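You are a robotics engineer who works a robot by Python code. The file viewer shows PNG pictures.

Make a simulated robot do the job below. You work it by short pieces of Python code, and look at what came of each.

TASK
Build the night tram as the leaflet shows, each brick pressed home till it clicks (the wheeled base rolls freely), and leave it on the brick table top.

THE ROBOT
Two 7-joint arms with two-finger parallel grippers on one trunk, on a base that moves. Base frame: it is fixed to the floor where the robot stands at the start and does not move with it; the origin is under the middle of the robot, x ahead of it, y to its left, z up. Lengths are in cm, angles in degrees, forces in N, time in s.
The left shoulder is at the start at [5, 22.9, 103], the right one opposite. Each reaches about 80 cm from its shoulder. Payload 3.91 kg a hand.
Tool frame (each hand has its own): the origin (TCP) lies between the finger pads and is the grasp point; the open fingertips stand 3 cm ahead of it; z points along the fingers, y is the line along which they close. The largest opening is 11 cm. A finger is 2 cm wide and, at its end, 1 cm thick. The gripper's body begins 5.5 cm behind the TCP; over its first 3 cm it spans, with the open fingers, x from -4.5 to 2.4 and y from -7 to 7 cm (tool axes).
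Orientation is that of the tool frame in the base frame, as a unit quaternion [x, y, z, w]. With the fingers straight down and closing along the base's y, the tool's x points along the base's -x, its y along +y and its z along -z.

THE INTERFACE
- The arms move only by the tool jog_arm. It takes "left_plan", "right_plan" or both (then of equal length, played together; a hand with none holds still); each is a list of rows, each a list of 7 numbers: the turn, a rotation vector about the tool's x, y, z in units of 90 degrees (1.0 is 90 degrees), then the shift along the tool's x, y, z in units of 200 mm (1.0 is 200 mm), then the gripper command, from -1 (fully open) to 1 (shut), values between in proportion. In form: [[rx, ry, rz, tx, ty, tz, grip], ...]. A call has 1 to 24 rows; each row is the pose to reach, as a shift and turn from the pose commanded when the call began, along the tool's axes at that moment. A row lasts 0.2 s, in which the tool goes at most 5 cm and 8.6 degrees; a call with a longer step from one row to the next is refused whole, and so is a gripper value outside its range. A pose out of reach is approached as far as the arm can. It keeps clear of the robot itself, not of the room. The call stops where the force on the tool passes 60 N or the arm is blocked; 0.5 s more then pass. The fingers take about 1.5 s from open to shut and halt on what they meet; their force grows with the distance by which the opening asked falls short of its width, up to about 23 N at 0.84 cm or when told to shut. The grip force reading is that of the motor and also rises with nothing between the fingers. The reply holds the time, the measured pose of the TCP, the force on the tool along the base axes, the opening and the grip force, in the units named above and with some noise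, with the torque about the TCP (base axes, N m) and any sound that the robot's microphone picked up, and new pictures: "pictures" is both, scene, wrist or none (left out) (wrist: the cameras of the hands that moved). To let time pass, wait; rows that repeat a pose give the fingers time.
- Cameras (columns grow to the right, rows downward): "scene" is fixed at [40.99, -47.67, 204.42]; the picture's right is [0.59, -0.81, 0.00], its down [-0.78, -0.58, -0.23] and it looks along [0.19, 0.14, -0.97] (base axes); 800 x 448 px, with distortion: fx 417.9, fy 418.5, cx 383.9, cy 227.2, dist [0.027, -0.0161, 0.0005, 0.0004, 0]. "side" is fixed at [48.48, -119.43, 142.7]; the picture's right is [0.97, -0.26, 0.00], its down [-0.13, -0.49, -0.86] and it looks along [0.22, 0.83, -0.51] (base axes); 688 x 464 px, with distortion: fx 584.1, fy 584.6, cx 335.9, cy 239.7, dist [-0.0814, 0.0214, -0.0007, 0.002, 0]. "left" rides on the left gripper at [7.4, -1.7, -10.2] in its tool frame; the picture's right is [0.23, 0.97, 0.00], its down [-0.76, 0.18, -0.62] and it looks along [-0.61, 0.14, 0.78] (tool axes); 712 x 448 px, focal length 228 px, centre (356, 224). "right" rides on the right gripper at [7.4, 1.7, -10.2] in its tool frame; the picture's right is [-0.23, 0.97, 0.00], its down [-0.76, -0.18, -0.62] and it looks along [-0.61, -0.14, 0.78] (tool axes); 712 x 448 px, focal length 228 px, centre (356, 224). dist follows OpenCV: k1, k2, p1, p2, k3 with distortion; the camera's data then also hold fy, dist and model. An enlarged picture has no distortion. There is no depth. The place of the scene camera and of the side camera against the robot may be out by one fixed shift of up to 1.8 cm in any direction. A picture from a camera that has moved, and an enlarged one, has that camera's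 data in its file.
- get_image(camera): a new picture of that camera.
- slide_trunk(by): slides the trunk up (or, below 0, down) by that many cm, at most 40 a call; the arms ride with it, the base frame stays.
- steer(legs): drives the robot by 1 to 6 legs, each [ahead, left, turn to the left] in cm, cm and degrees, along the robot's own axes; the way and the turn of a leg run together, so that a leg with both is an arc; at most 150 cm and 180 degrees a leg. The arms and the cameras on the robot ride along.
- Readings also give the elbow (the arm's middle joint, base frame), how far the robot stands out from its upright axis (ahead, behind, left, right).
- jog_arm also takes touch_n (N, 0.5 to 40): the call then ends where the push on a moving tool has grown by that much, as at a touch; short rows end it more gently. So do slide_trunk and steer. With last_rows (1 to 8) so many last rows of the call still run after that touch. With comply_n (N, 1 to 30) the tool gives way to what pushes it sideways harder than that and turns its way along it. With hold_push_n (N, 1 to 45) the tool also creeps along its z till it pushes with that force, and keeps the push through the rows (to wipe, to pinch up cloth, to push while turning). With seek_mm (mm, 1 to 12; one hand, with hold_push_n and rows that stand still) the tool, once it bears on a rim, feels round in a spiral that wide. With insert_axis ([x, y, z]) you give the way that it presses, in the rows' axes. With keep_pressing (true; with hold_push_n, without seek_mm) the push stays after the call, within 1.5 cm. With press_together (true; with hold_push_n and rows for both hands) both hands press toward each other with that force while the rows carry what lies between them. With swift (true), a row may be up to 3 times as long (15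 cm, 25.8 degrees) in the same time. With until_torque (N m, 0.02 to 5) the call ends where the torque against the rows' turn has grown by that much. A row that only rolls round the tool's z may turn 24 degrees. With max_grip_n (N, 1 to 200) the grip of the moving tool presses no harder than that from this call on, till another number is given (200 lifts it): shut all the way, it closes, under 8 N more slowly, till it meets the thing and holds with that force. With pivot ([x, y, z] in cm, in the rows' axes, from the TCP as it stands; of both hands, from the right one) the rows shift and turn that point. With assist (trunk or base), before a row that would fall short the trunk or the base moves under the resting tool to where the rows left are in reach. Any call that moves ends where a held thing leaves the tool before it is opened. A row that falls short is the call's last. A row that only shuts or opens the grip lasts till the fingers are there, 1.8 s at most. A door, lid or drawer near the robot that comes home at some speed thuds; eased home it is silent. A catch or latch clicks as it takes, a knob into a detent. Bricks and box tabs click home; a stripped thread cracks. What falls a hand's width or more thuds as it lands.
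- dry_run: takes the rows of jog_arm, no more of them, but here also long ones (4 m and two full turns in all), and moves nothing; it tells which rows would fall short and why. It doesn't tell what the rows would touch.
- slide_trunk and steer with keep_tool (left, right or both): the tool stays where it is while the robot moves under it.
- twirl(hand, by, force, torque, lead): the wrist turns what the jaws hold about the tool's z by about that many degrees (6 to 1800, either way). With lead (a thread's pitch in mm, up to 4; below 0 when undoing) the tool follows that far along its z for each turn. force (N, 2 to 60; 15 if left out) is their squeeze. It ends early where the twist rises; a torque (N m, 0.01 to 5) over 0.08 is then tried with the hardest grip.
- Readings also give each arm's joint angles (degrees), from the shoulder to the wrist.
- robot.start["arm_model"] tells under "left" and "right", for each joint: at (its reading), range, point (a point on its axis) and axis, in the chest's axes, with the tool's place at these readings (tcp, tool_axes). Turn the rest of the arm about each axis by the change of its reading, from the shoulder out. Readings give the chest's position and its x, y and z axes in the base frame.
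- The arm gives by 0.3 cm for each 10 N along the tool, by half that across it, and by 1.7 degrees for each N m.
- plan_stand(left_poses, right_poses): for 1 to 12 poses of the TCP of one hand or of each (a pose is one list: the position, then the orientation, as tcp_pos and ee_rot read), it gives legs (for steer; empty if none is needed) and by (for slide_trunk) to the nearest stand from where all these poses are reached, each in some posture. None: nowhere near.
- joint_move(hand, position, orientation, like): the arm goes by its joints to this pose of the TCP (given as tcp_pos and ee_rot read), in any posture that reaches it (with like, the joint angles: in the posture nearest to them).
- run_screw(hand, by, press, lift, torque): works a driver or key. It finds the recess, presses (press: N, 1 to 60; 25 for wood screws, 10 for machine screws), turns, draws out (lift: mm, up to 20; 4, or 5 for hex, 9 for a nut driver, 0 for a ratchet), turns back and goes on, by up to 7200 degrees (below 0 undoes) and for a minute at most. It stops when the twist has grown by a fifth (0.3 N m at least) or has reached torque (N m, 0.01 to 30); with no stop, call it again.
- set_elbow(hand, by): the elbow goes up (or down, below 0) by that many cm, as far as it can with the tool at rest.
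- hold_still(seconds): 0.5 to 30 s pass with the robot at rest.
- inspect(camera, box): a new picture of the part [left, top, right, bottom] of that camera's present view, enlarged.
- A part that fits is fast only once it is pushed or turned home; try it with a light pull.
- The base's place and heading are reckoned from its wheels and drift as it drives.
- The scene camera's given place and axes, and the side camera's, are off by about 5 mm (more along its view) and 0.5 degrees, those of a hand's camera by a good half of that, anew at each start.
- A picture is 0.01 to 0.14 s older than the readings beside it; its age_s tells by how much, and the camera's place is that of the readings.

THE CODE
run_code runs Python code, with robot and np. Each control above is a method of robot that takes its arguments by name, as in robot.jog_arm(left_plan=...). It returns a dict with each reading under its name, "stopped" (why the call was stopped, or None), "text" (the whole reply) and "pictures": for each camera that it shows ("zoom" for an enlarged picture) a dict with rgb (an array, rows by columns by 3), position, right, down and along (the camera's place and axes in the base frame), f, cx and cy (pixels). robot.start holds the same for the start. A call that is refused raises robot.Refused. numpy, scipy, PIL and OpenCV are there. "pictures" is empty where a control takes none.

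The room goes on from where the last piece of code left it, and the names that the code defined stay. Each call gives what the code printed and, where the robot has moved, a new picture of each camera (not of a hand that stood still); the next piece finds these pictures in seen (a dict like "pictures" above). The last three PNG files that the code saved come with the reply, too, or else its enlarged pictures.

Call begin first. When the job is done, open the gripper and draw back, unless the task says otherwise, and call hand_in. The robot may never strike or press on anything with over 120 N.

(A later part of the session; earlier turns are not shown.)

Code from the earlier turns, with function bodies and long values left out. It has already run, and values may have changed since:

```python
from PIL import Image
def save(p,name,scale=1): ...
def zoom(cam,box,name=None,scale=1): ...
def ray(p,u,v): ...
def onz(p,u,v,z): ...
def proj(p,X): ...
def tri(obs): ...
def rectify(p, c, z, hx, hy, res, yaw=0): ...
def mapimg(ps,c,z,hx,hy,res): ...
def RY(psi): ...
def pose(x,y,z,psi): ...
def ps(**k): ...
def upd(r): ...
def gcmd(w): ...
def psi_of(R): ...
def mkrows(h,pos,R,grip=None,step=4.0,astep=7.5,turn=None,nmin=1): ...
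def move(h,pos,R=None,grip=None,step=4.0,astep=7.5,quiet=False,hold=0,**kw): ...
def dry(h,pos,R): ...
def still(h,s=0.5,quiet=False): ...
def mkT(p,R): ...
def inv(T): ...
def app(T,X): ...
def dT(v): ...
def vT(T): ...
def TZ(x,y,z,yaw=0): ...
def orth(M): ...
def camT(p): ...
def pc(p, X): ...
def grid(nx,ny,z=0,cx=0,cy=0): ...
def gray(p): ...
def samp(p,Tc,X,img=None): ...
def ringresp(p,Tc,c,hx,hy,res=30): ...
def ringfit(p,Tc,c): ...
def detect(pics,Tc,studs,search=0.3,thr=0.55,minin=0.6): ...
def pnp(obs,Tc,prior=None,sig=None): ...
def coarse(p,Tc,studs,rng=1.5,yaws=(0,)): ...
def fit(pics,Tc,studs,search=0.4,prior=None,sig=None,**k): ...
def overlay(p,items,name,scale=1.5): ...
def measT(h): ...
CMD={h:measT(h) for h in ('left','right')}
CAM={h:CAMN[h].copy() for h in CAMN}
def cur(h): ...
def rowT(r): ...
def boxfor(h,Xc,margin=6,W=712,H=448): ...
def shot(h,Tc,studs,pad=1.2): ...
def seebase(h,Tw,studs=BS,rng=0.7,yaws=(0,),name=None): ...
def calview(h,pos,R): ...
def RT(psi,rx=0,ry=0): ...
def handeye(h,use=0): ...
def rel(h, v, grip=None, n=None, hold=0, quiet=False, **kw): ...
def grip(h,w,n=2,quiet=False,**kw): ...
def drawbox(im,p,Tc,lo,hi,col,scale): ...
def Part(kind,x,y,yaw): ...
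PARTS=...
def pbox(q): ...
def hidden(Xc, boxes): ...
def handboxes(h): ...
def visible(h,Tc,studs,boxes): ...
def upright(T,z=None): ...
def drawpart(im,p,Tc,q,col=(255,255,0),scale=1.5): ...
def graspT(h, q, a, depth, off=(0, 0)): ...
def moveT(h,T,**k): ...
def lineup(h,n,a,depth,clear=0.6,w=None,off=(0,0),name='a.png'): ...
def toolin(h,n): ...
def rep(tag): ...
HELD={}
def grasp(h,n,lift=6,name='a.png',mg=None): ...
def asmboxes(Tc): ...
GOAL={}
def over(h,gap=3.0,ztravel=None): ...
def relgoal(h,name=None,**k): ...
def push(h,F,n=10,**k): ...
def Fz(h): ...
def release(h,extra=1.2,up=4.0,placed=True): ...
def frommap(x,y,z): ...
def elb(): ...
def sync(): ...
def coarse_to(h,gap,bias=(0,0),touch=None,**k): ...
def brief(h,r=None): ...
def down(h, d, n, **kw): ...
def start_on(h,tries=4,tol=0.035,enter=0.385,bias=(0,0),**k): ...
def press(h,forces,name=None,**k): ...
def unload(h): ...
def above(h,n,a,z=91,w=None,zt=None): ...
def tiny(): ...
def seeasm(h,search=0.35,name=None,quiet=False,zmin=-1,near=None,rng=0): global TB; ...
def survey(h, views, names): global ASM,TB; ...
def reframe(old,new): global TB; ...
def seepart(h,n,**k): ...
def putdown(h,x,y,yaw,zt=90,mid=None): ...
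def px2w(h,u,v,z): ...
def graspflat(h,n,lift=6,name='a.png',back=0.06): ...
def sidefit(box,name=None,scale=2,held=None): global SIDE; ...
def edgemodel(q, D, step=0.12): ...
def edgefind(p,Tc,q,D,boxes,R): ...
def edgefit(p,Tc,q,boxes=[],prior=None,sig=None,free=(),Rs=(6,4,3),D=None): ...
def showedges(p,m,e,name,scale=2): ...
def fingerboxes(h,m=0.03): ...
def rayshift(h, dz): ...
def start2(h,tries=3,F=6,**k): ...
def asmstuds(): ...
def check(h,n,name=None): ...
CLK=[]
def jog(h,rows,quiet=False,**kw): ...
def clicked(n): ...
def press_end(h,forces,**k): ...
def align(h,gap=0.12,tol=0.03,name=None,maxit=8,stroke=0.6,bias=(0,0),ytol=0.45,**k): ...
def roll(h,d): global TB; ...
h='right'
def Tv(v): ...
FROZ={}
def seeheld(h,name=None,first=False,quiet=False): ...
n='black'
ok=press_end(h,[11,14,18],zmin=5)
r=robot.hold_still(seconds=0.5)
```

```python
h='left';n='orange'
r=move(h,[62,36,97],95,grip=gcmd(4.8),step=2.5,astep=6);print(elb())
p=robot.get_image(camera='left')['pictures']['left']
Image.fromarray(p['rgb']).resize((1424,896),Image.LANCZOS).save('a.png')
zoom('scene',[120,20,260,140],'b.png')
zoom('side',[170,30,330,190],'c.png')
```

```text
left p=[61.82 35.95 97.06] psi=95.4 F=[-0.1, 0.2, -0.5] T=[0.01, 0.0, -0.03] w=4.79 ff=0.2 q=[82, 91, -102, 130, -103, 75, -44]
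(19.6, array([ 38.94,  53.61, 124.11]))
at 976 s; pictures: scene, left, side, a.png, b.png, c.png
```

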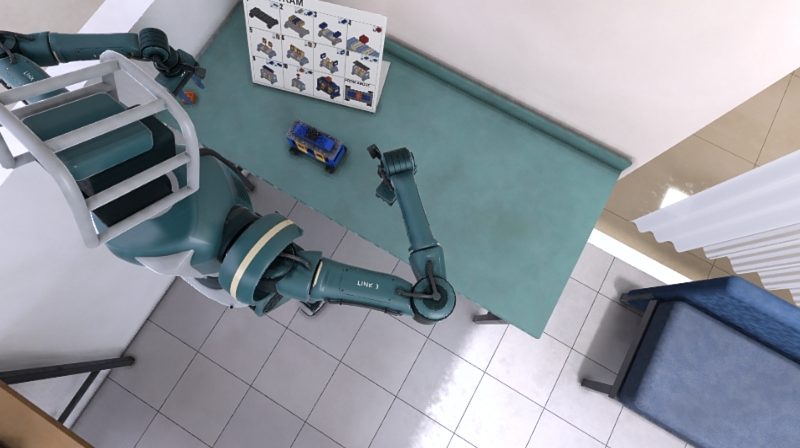

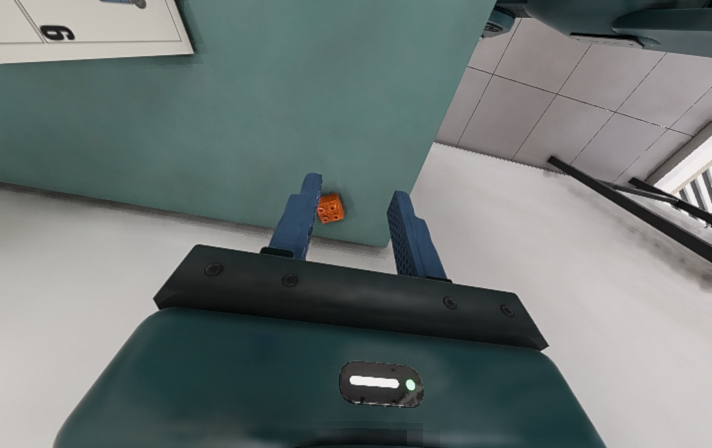

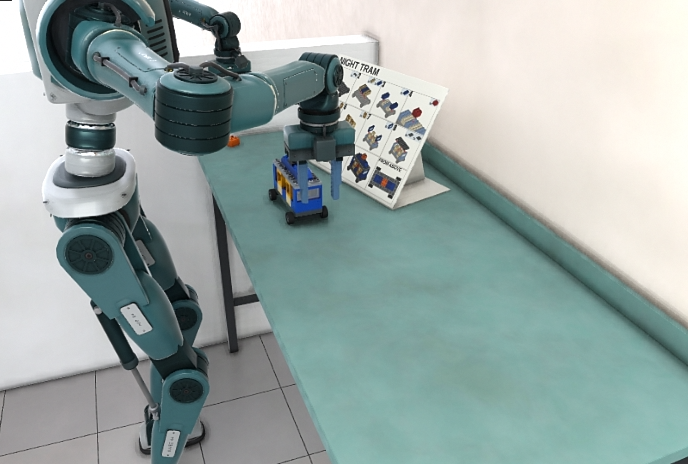

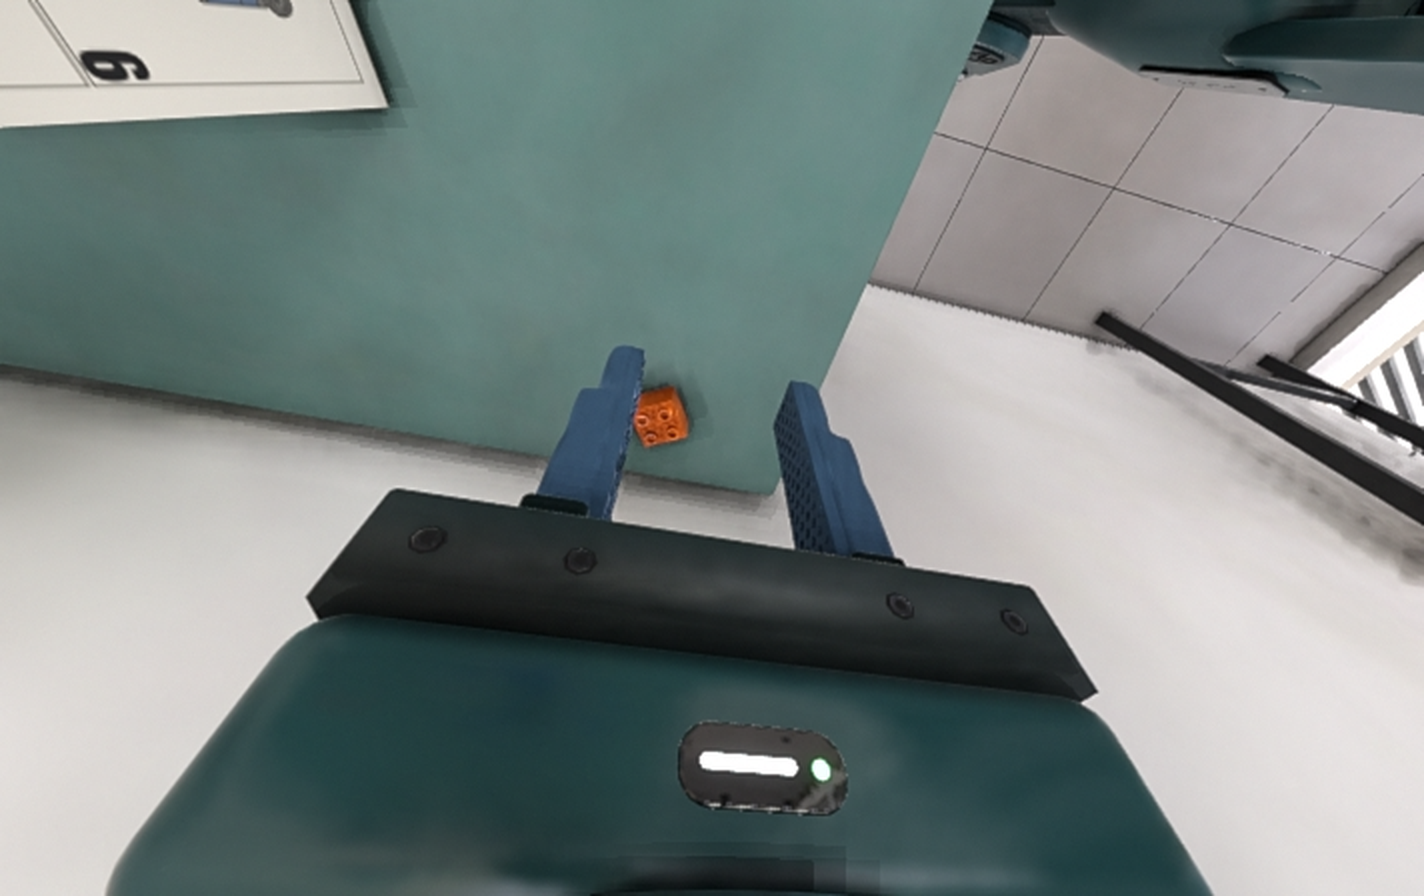

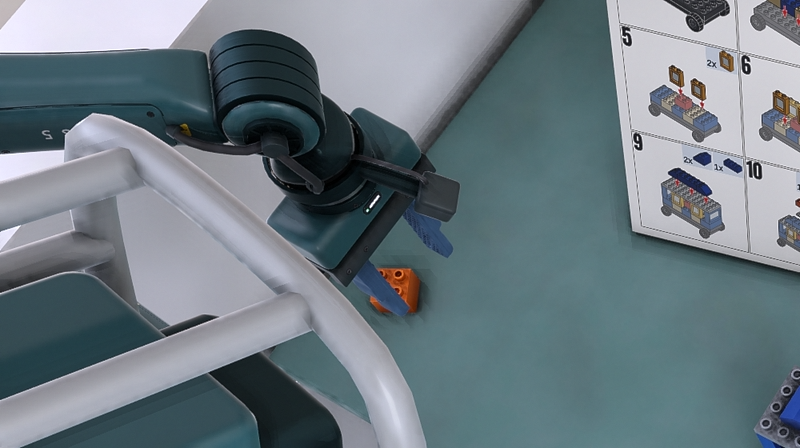

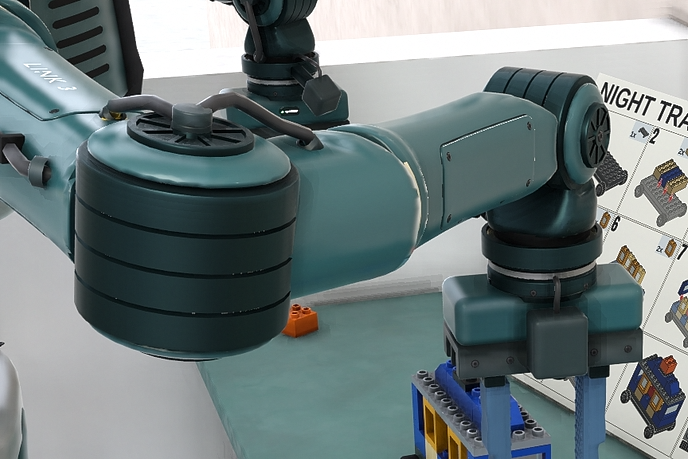

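```python
for u,v in [(0,366),(270,414),(535,457),(690,484),(765,494)]: print('table end',px2w(h,u/2,v/2,79.9).round(1))
for u,v in [(870,283),(915,292),(1025,319),(1085,335),(1200,360)]: print('wall foot',px2w(h,u/2,v/2,0).round(1))
print('orange',px2w(h,657/2,426/2,82.27))
print(CMD[h]@CAM[h])
for psi in (126,110,96):
    for z in (97,90,84):
        print(psi,z,dry(h,[61.7,46.6,z],RY(psi)))
```

```text
table end [105.5  57.4  79.9]
table end [89.2 56.2 79.9]
table end [70.5 54.3 79.9]
table end [58.1 53.3 79.9]
table end [51.8 52.4 79.9]
wall foot [17.9 51.   0. ]
wall foot [ 6.6 49.6  0. ]
wall foot [-23.   46.8   0. ]
wall foot [-40.4  45.5   0. ]
wall foot [-74.6  41.5  -0. ]
orange [62.347 46.653 82.27 ]
[[ -0.949  -0.245  -0.197  64.558]
 [ -0.315   0.743   0.591  28.201]
 [  0.002   0.623  -0.782 107.524]
 [  0.      0.      0.      1.   ]]
every row is in reach
126 97 None
every row is in reach
126 90 None
every row is in reach
126 84 None
every row is in reach
110 97 None
every row is in reach
110 90 None
every row is in reach
110 84 None
every row is in reach
96 97 None
every row is in reach
96 90 None
every row is in reach
96 84 None
at 976 s; pictures: scene, side
```

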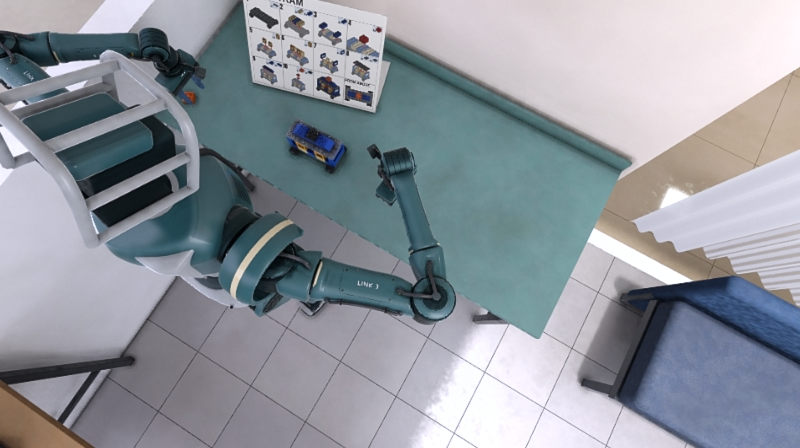

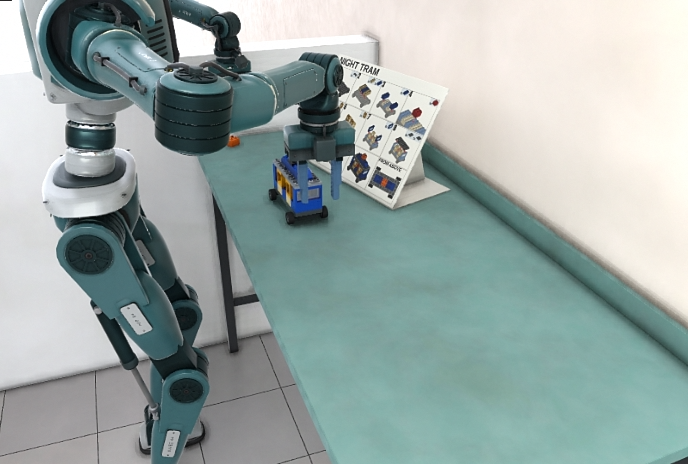

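```python
r=move(h,[62,42,93],120,step=1.5,astep=5,touch_n=5);print(elb())
seepart(h,n,name='a.png')
print(vT(PARTS[n]['T']))
```

```text
left p=[61.96 42.05 92.88] psi=119.9 F=[0.3, -0.2, -0.2] T=[0.01, 0.02, -0.01] w=4.79 ff=0.1 q=[77, 94, -104, 120, -104, 66, -31]
(20.0, array([ 37.13,  53.47, 124.51]))
orange n 2 / 4 e 0.0014 world [62.243 46.761 82.212 -0.018 -0.007 35.125]
Traceback (most recent call last):
  File "code108", line 2, in <module>
    seepart(h,n,name='a.png')
    ~~~~~~~^^^^^^^^^^^^^^^^^^
  File "code46", line 9, in seepart
    if int(a[0])<0.8*int(a[2]): raise RuntimeError('not all studs found')
                                ^^^^^^^^^^^^^^^^^^^^^^^^^^^^^^^^^^^^^^^^^
RuntimeError: not all studs found
at 979 s; pictures: scene, left, side, a.png
```

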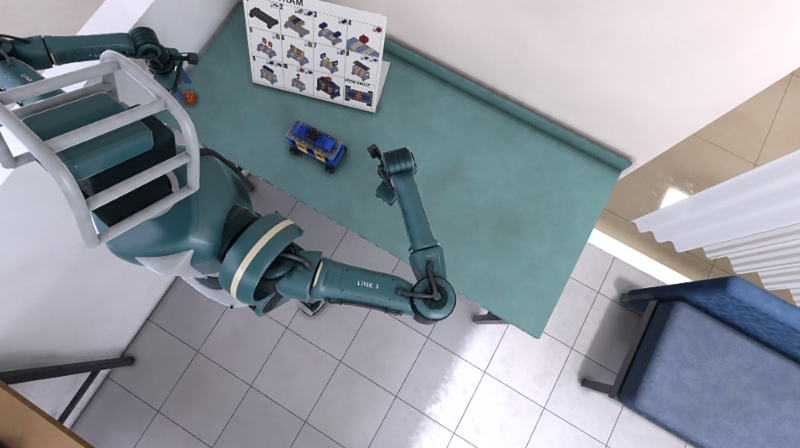

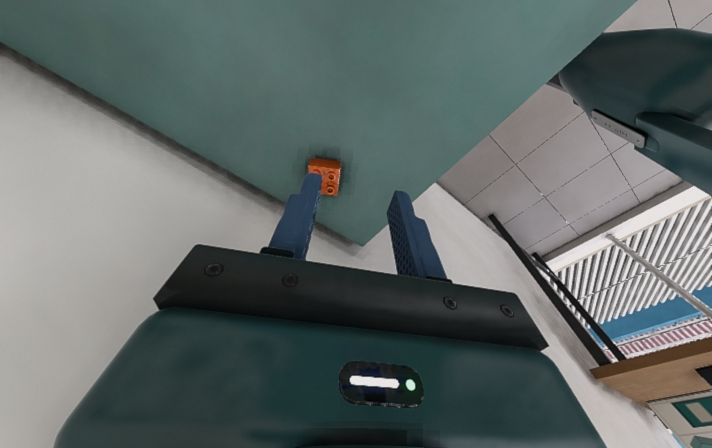

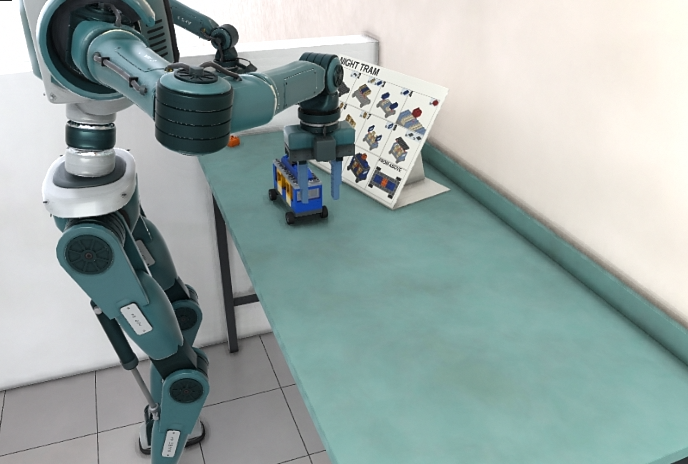

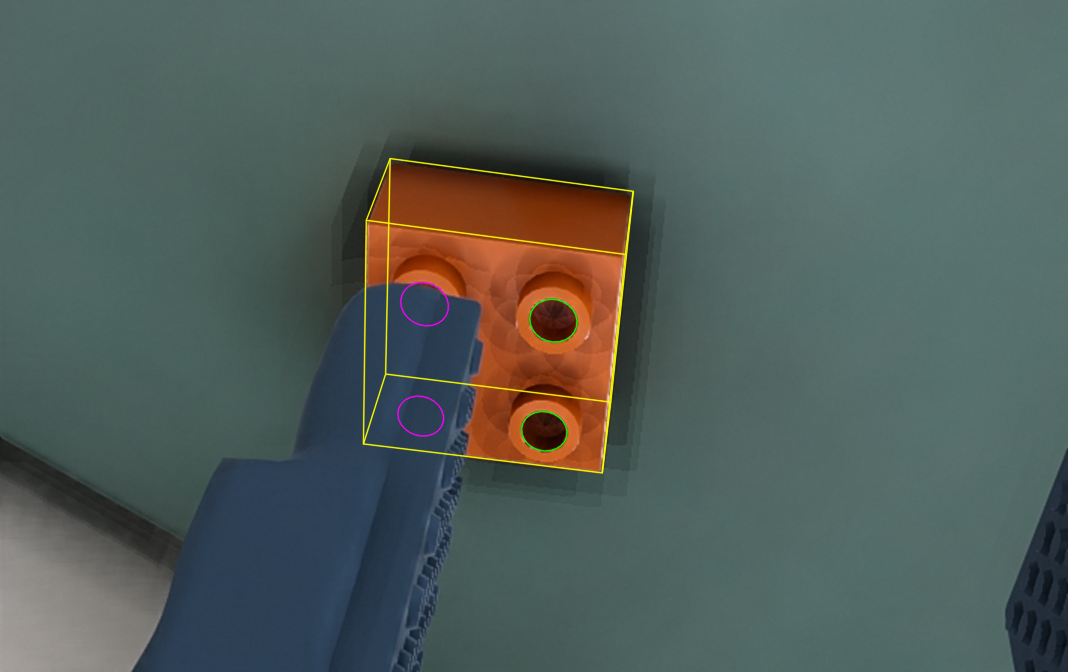

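```python
r=move(h,[62.2,45,89],125,step=1.0,astep=4,touch_n=5);print(elb())
if not r['stopped']:
    r=move(h,[62.2,46.7,87.5],125,step=0.4,astep=4,touch_n=4,hold=1);print(elb())
seepart(h,n,name='a.png')
zoom('scene',[120,20,240,130],'b.png')
```

```text
left p=[62.11 44.93 89.15] psi=125.2 F=[0.4, 0.2, 0.6] T=[0.01, 0.0, 0.04] w=4.79 ff=0.0 q=[73, 92, -107, 112, -103, 59, -31]
(19.6, array([ 38.11,  53.66, 124.08]))
left p=[62.05 46.69 87.44] psi=125.1 F=[-1.2, 0.0, 0.2] T=[0.0, 0.0, 0.01] w=4.79 ff=0.1 q=[71, 91, -108, 107, -102, 56, -34]
(19.5, array([ 38.64,  53.42, 124.01]))
orange n 4 / 4 e 0.0006 world [62.287 46.822 82.282  0.01  -0.004 34.955]
at 983 s; pictures: scene, left, side, a.png, b.png
```

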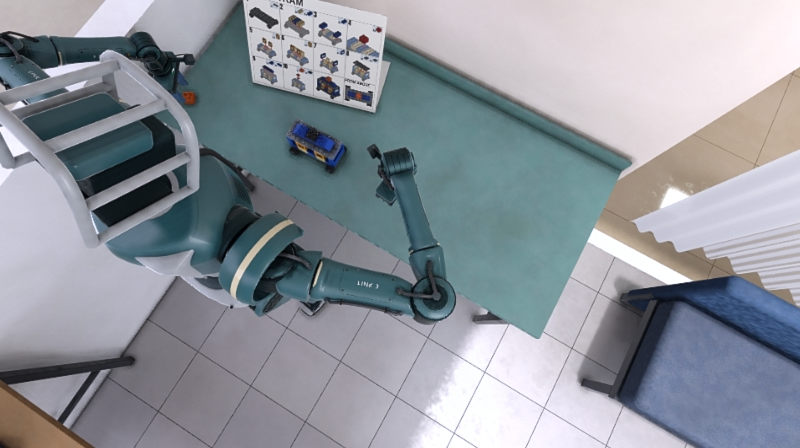

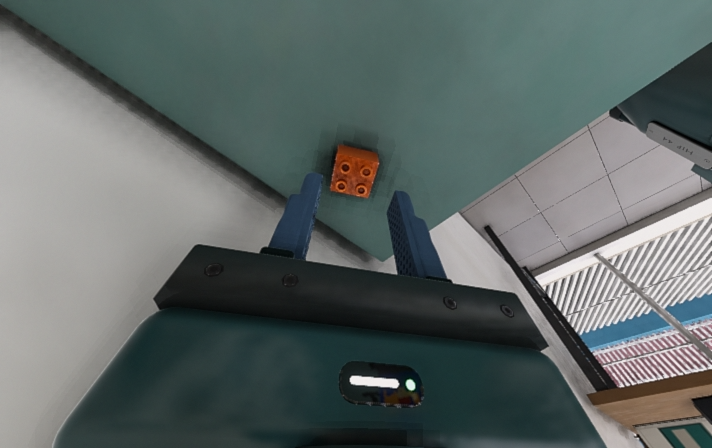

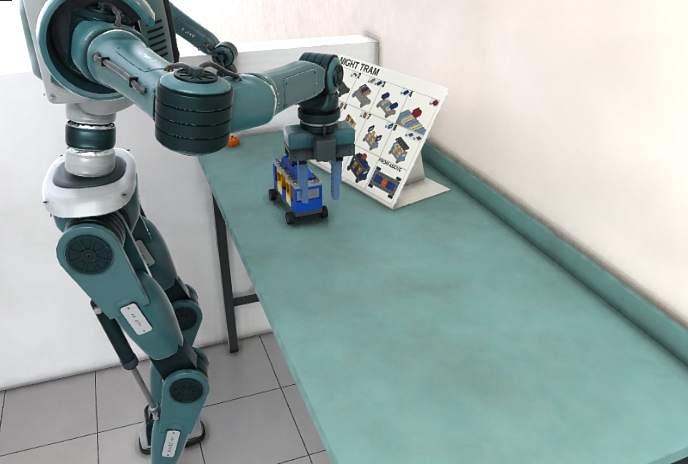

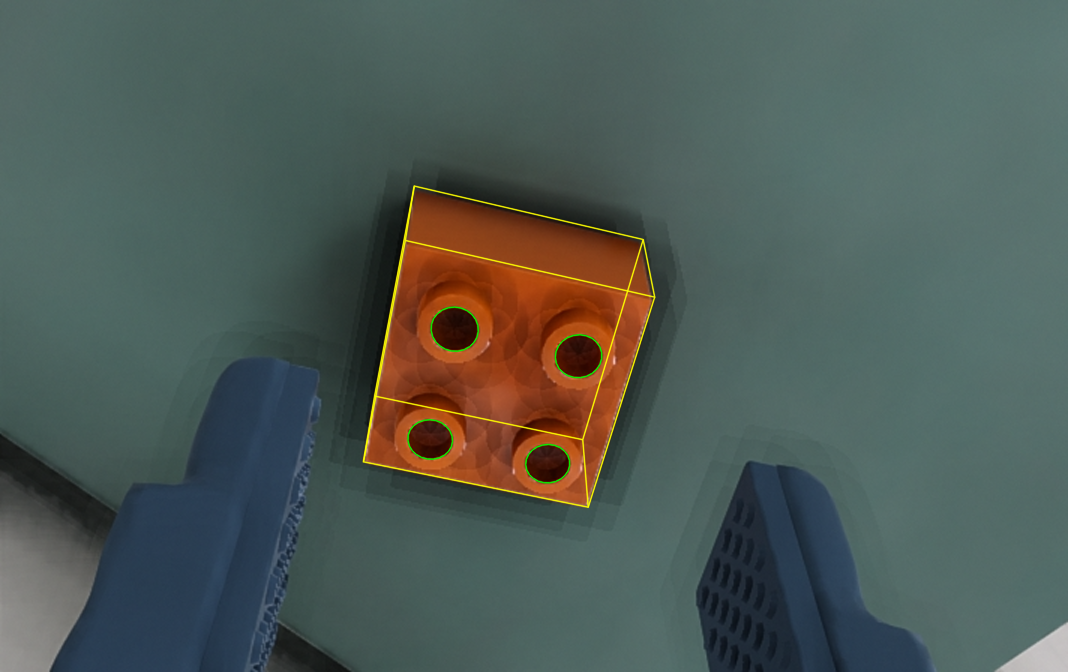

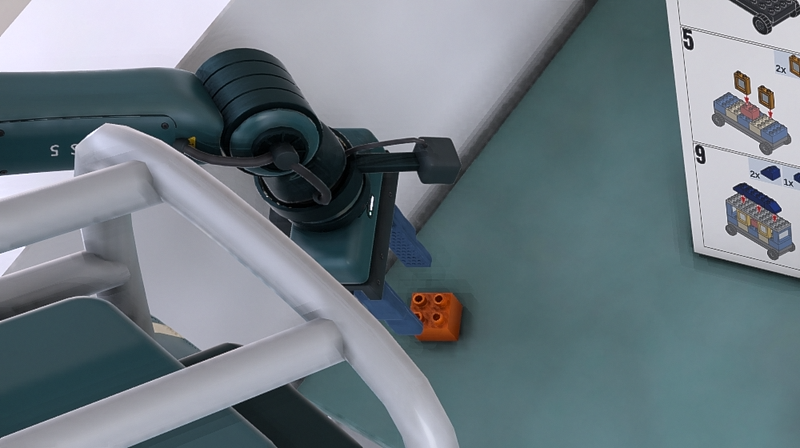

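```python
lineup(h,n,90,1.2,clear=0.9,w=4.8,name='a.png');print(elb())
grasp(h,n,lift=5,name='b.png');print(elb())
r=move(h,[62,39,92],115,step=1.5,astep=4,touch_n=6);print(elb())
r=move(h,[64,28,100],100,step=2.5,astep=5);print(elb())
seeheld(h,'c.png')
```

```text
orange n 4 / 4 e 0.0005 world [62.288 46.82  82.282  0.006 -0.005 34.995]
  err [-0.029  0.006 -0.03  -0.    -0.     0.133]
left p=[62.14 46.78 86.09] psi=125.2 F=[0.4, 0.0, -0.2] T=[-0.01, 0.0, 0.01] w=4.79 ff=0.1 q=[70, 89, -109, 106, -103, 53, -34]
(19.2, array([ 39.32,  53.5 , 123.68]))
left p=[62.18 46.83 83.65] psi=125.1 F=[0.3, -0.2, 1.1] T=[0.0, -0.01, 0.01] w=4.79 ff=0.1 q=[67, 86, -110, 102, -104, 49, -33]
  before closing [-0.087 -0.021  0.013  0.031  0.059 -0.143]
left p=[62.17 46.83 83.65] psi=125.1 F=[-0.2, -0.1, 0.0] T=[-0.01, -0.02, 0.01] w=3.07 ff=22.8 q=[67, 86, -110, 102, -104, 49, -33]
left p=[62.17 46.83 83.65] psi=125.1 F=[-0.8, -0.9, -0.3] T=[0.01, 0.01, -0.03] w=3.07 ff=23.1 q=[67, 86, -110, 102, -104, 49, -33]
left p=[61.99 46.77 88.74] psi=125.1 F=[0.1, 1.1, -0.4] T=[0.0, 0.02, -0.02] w=3.07 ff=23.7 q=[71, 92, -105, 109, -102, 57, -35]
held orange 325 med px 0.44 dev from plan (part frame) [-0.023  0.004 -0.001 -0.065  0.12   0.29 ]
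(19.8, array([ 37.57,  53.13, 124.26]))
left p=[61.89 39.01 92.07] psi=115.2 F=[-1.0, -0.1, 0.3] T=[-0.03, 0.01, -0.03] w=3.07 ff=22.7 q=[71, 90, -101, 123, -107, 66, -28]
(19.4, array([ 39.23,  53.33, 123.88]))
left p=[ 64.08  27.97 100.17] psi=100.0 F=[-0.3, -0.3, -0.2] T=[-0.01, 0.0, -0.01] w=3.07 ff=23.2 q=[80, 76, -93, 133, -101, 83, -22]
(19.0, array([ 46.52,  52.24, 123.46]))
held orange 325 med px 0.39 dev from plan (part frame) [-0.021  0.011 -0.014 -0.031  0.277  0.261]
at 994 s; pictures: scene, left, side, a.png, b.png, c.png
```

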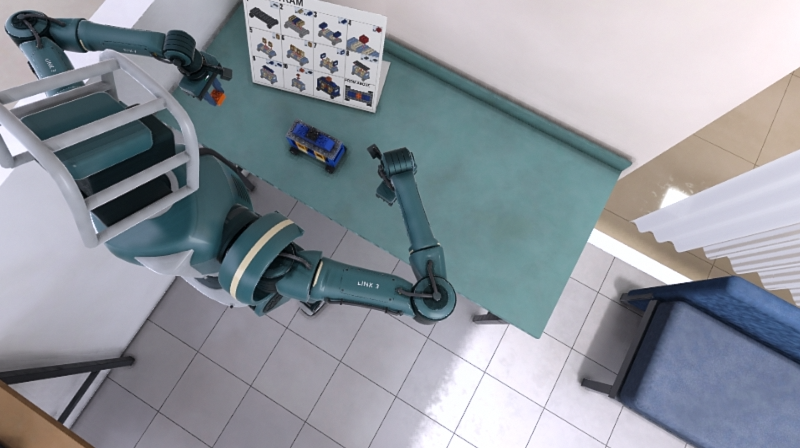

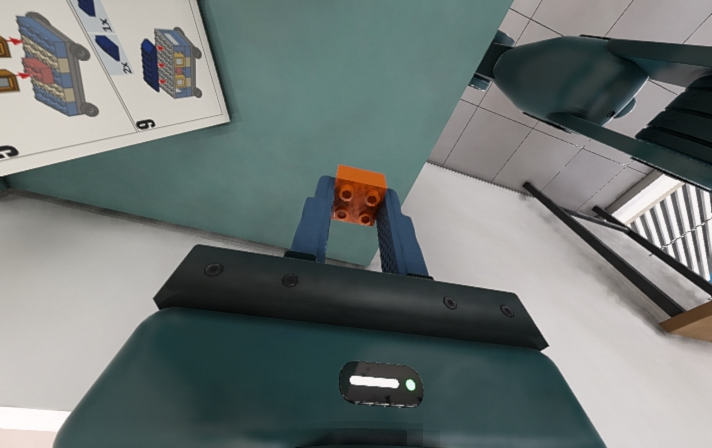

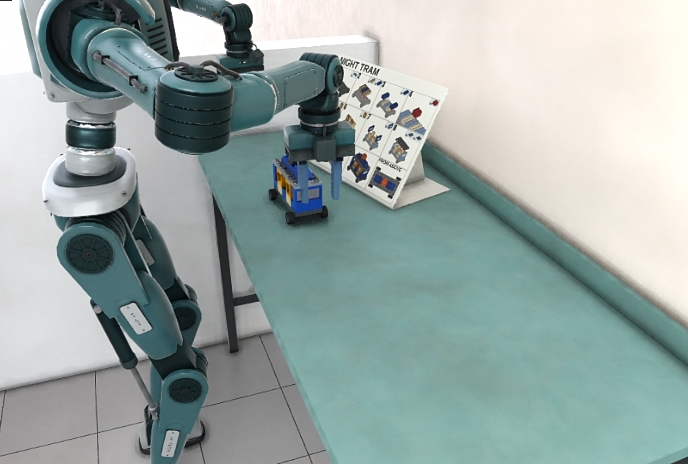

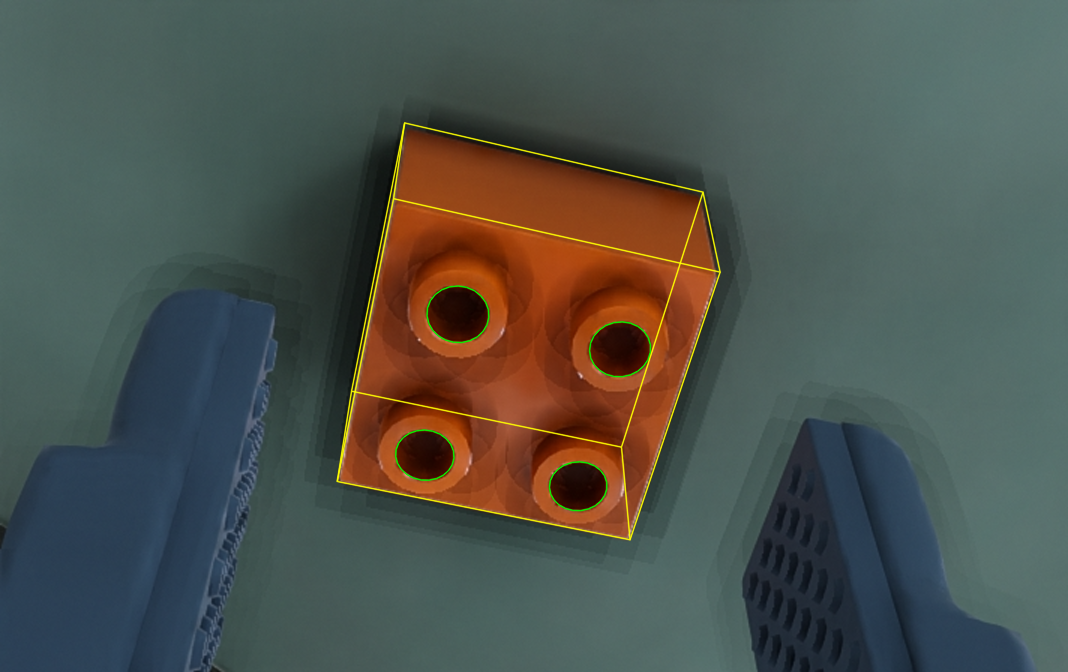

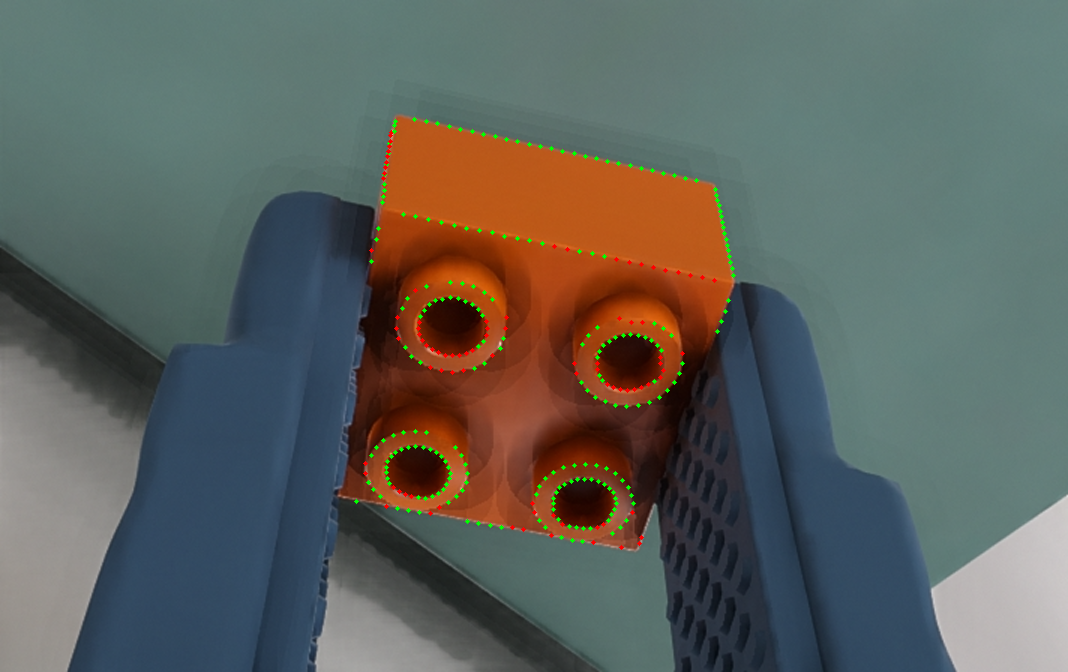

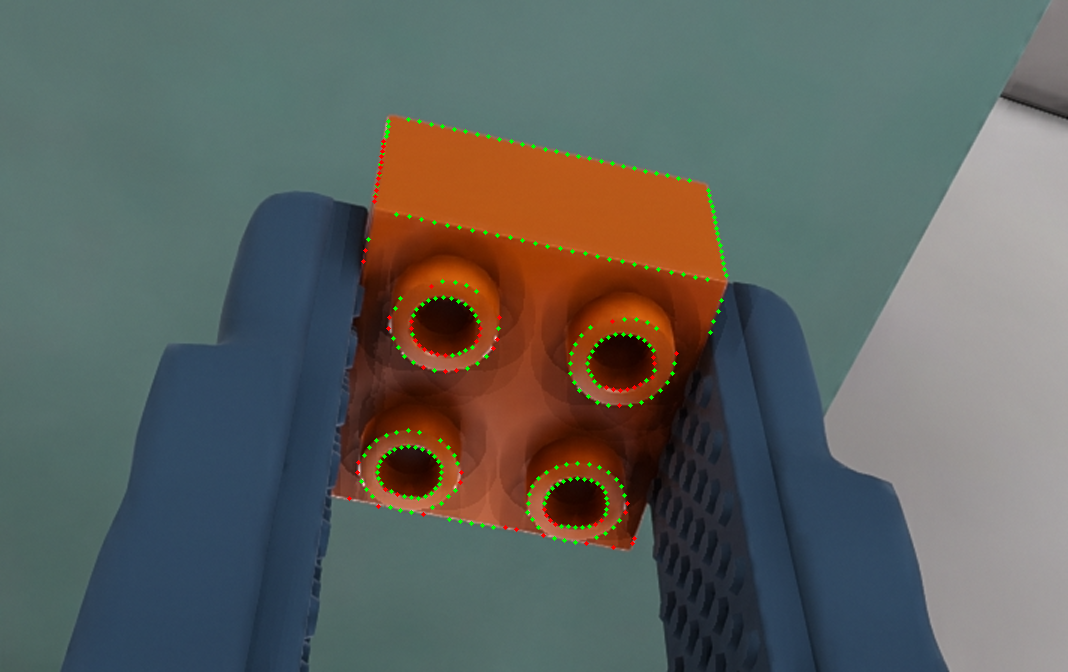

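```python
q=PARTS[n]
FROZ[n]=inv(q['G'])@Tv(np.array([-0.022,0.008,-0.008,-0.04,0.18,0.27]));HELD[h]=(n,FROZ[n])
move('right',[84,-36,100],-100,quiet=True,step=3,astep=6)
GOAL[n]=TZ(0,0,10.88,0)
over(h,2.0,ztravel=100.5)
seeheld(h); seeasm(h,search=0.55,zmin=5,name='a.png')
```

```text
left p=[72.11  1.18 98.25] psi=96.8 F=[-0.2, -0.3, 0.1] T=[0.03, 0.0, 0.02] w=3.07 ff=23.6 q=[81, 19, -94, 102, -100, 85, 1]
   stud check vs frozen [-0.004 -0.006 -0.003  0.075  0.017 -0.134]
asm 18 / 18 e 0.0066 0.0132 world [72.201  1.367 83.533  0.001 -0.062  7.496] moved [0.101 0.129 0.009 0.299]
at 999 s; pictures: scene, right, left, side, a.png
```

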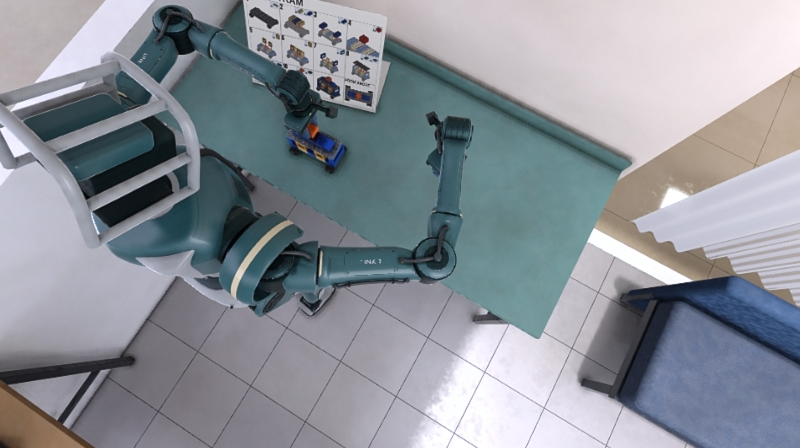

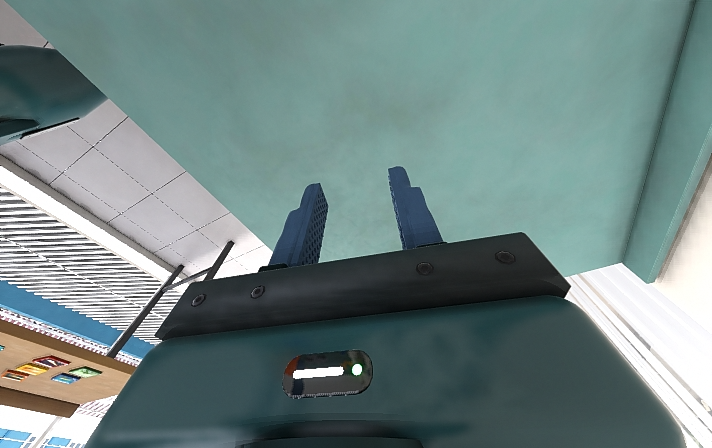

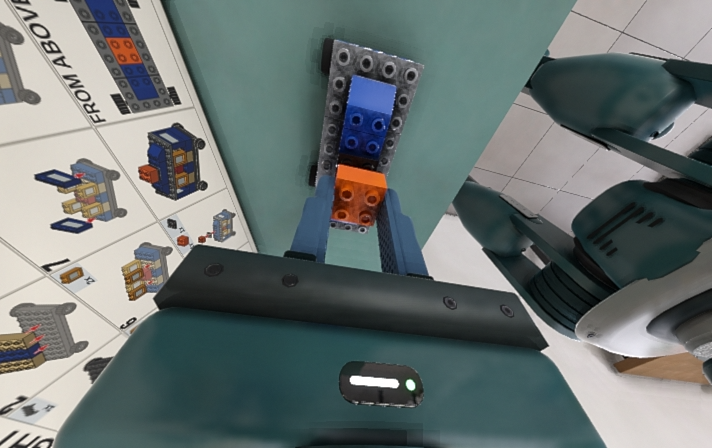

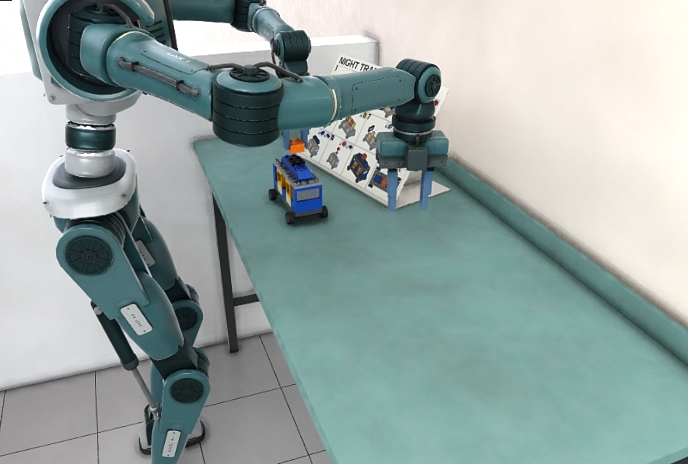

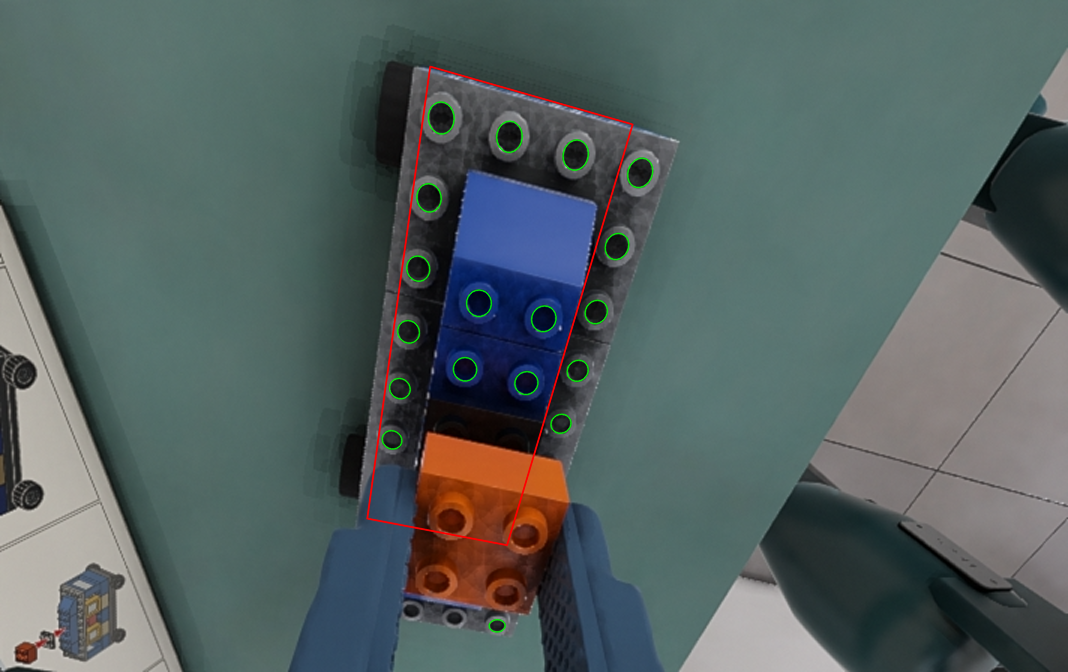

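```python
r=coarse_to(h,0.5,(0,0),touch=3,zmin=5); print(r['stopped']); relgoal(h,'a.png',zmin=5)
ok=start_on(h,enter=0.385,tries=2,tol=0.03,zmin=5); print('entered',ok)
if ok:
    ok=press_end(h,[12,15,18,18],zmin=5); print(ok)
relgoal(h,'a.png',zmin=5);zoom('side',[270,135,325,190],'c.png')
```

```text
None
   stud check vs frozen [-0.004 -0.006 -0.002  0.079  0.017 -0.13 ]
  above seat [ 0.022 -0.057  1.036 -0.063  0.077  0.196] slip [-0.022  0.008 -0.008 -0.04   0.18   0.27 ] base [72.177  1.422 83.489  0.081 -0.103  7.318]
  bottom xy [ 0.018 -0.064] gap 0.587 ang [-0.06  0.09  0.2 ]
  bottom xy [0.07  0.034] gap 0.146 ang [-0.06  0.02 -0.32]
  bottom xy [0.053 0.019] gap 0.134 ang [-0.07  0.06 -0.31]
  bottom xy [ 0.006 -0.013] gap 0.017 ang [-0.02 -0.01 -0.34]
left p=[72.14  1.24 96.23] psi=96.9 F=[0.0, -0.1, 0.4] T=[-0.03, -0.02, 0.05] w=3.07 ff=22.9 q=[79, 19, -95, 101, -102, 84, 0] | stopped in row 8 (left hand): touch
   stud check vs frozen [-0.004 -0.006 -0.002  0.076  0.014 -0.116]
  above seat [ 0.002  0.028  0.302 -0.077  0.098 -0.214] slip [-0.022  0.008 -0.008 -0.04   0.18   0.27 ] base [72.121  1.206 83.59  -0.049  0.003  7.379]
entered True
left p=[72.21  1.24 95.79] psi=96.8 F=[-1.3, -0.3, 10.3] T=[0.03, 0.06, 0.03] w=3.07 ff=23.2 q=[79, 19, -95, 101, -102, 83, 0] | heard: click
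   stud check vs frozen [-0.005 -0.006 -0.002  0.082  0.017 -0.123]
  above seat [-0.003  0.035 -0.011 -0.24  -0.051 -0.35 ] slip [-0.022  0.008 -0.008 -0.04   0.18   0.27 ] base [72.186  1.176 83.463 -0.138  0.083  7.428]
CLICK at 12
True
   stud check vs frozen [-0.005 -0.006 -0.002  0.081  0.017 -0.129]
  above seat [-0.004  0.037 -0.008 -0.276 -0.056 -0.328] slip [-0.022  0.008 -0.008 -0.04   0.18   0.27 ] base [72.185  1.181 83.46  -0.103  0.09   7.406]
at 1011 s; pictures: scene, left, side, a.png, c.png
```

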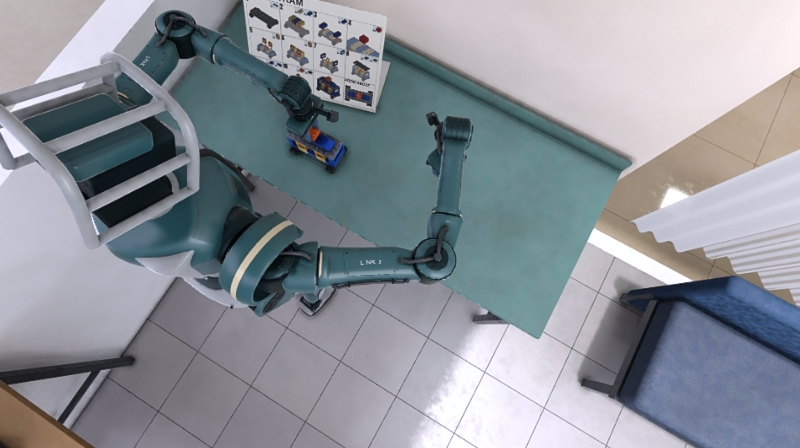

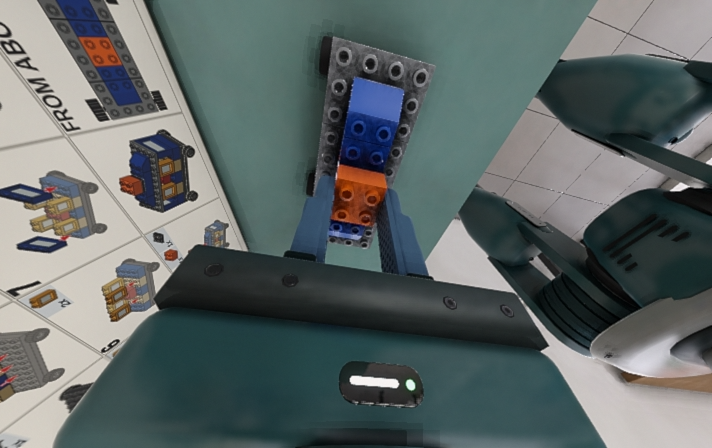

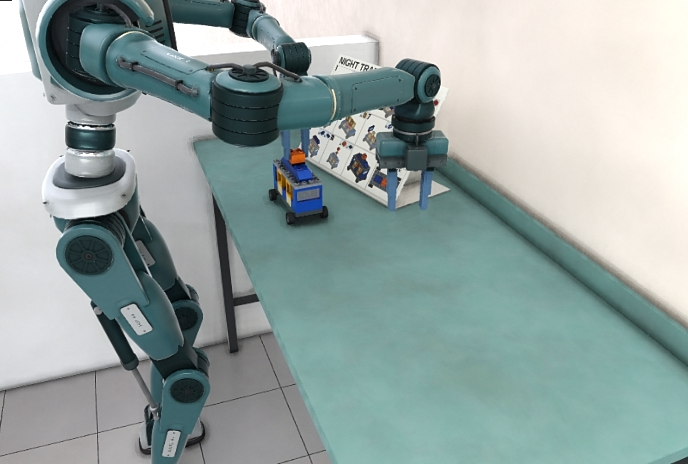

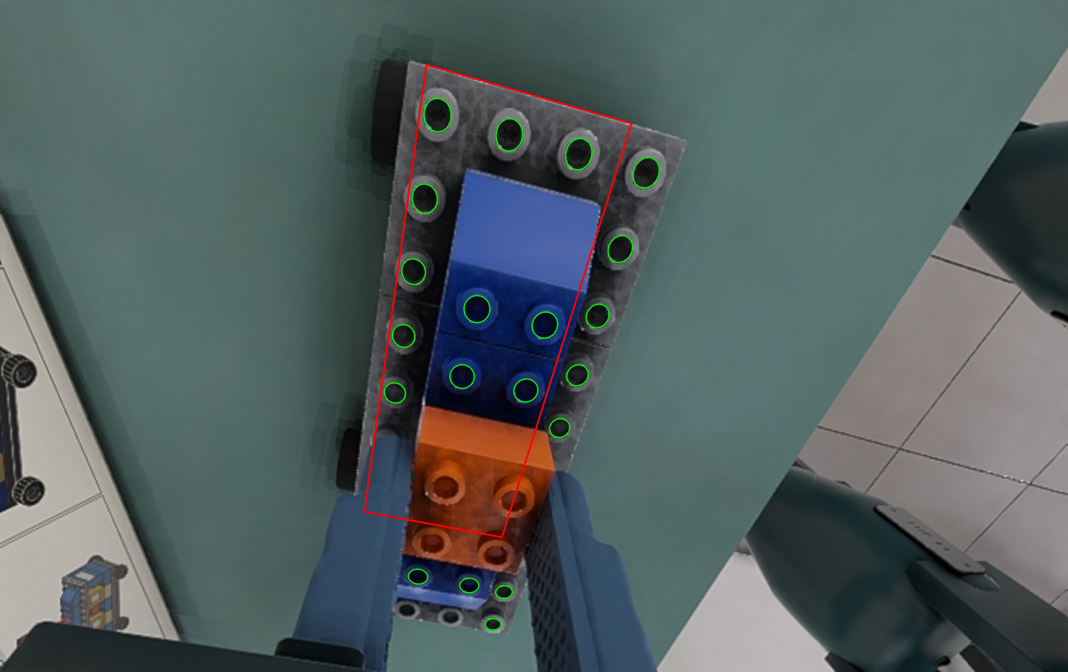

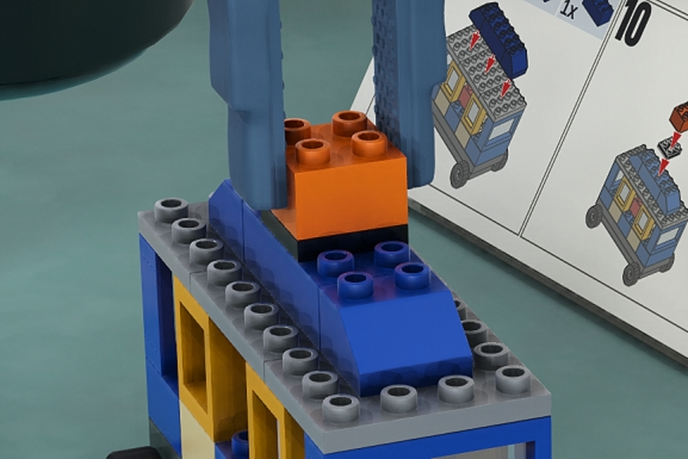

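```python
release(h,extra=1.4,up=4); check(h,n,'a.png')
move(h,[72.1,1.2,102],97,quiet=True)
move(h,[64,26,102],95,grip=-1,quiet=True,step=3,astep=6)
zoom('side',[255,135,345,230],'b.png')
zoom('scene',[245,0,405,180],'c.png')
print([(c[1],c[2]) for c in CLK])
```

```text
unloaded F [-0.4, -0.1, 2.3]
left p=[72.16  1.35 99.79] psi=96.8 F=[0.2, 0.0, 0.1] T=[0.0, 0.0, -0.04] w=4.56 ff=0.1 q=[82, 19, -92, 103, -98, 87, 1]
asm 26 / 26 e 0.0095 0.0153 world [72.154  1.297 83.563 -0.141  0.025  7.395] moved [-0.015  0.119  0.104 -0.011]
  seat of orange [-0.01   0.018 -0.007 -0.034 -0.033 -0.448] 4
[('yA', ['heard: click']), ('yB', ['heard: click']), ('wL', ['heard: click']), ('wR', ['heard: click']), ('g34R', ['heard: click']), ('g44', ['heard: click']), ('g34L', ['heard: click']), ('blueD', ['heard: click']), ('slB', ['heard: click']), ('slA', ['heard: click']), ('black', ['heard: click']), ('orange', ['heard: click'])]
at 1017 s; pictures: scene, left, side, a.png, b.png, c.png
```

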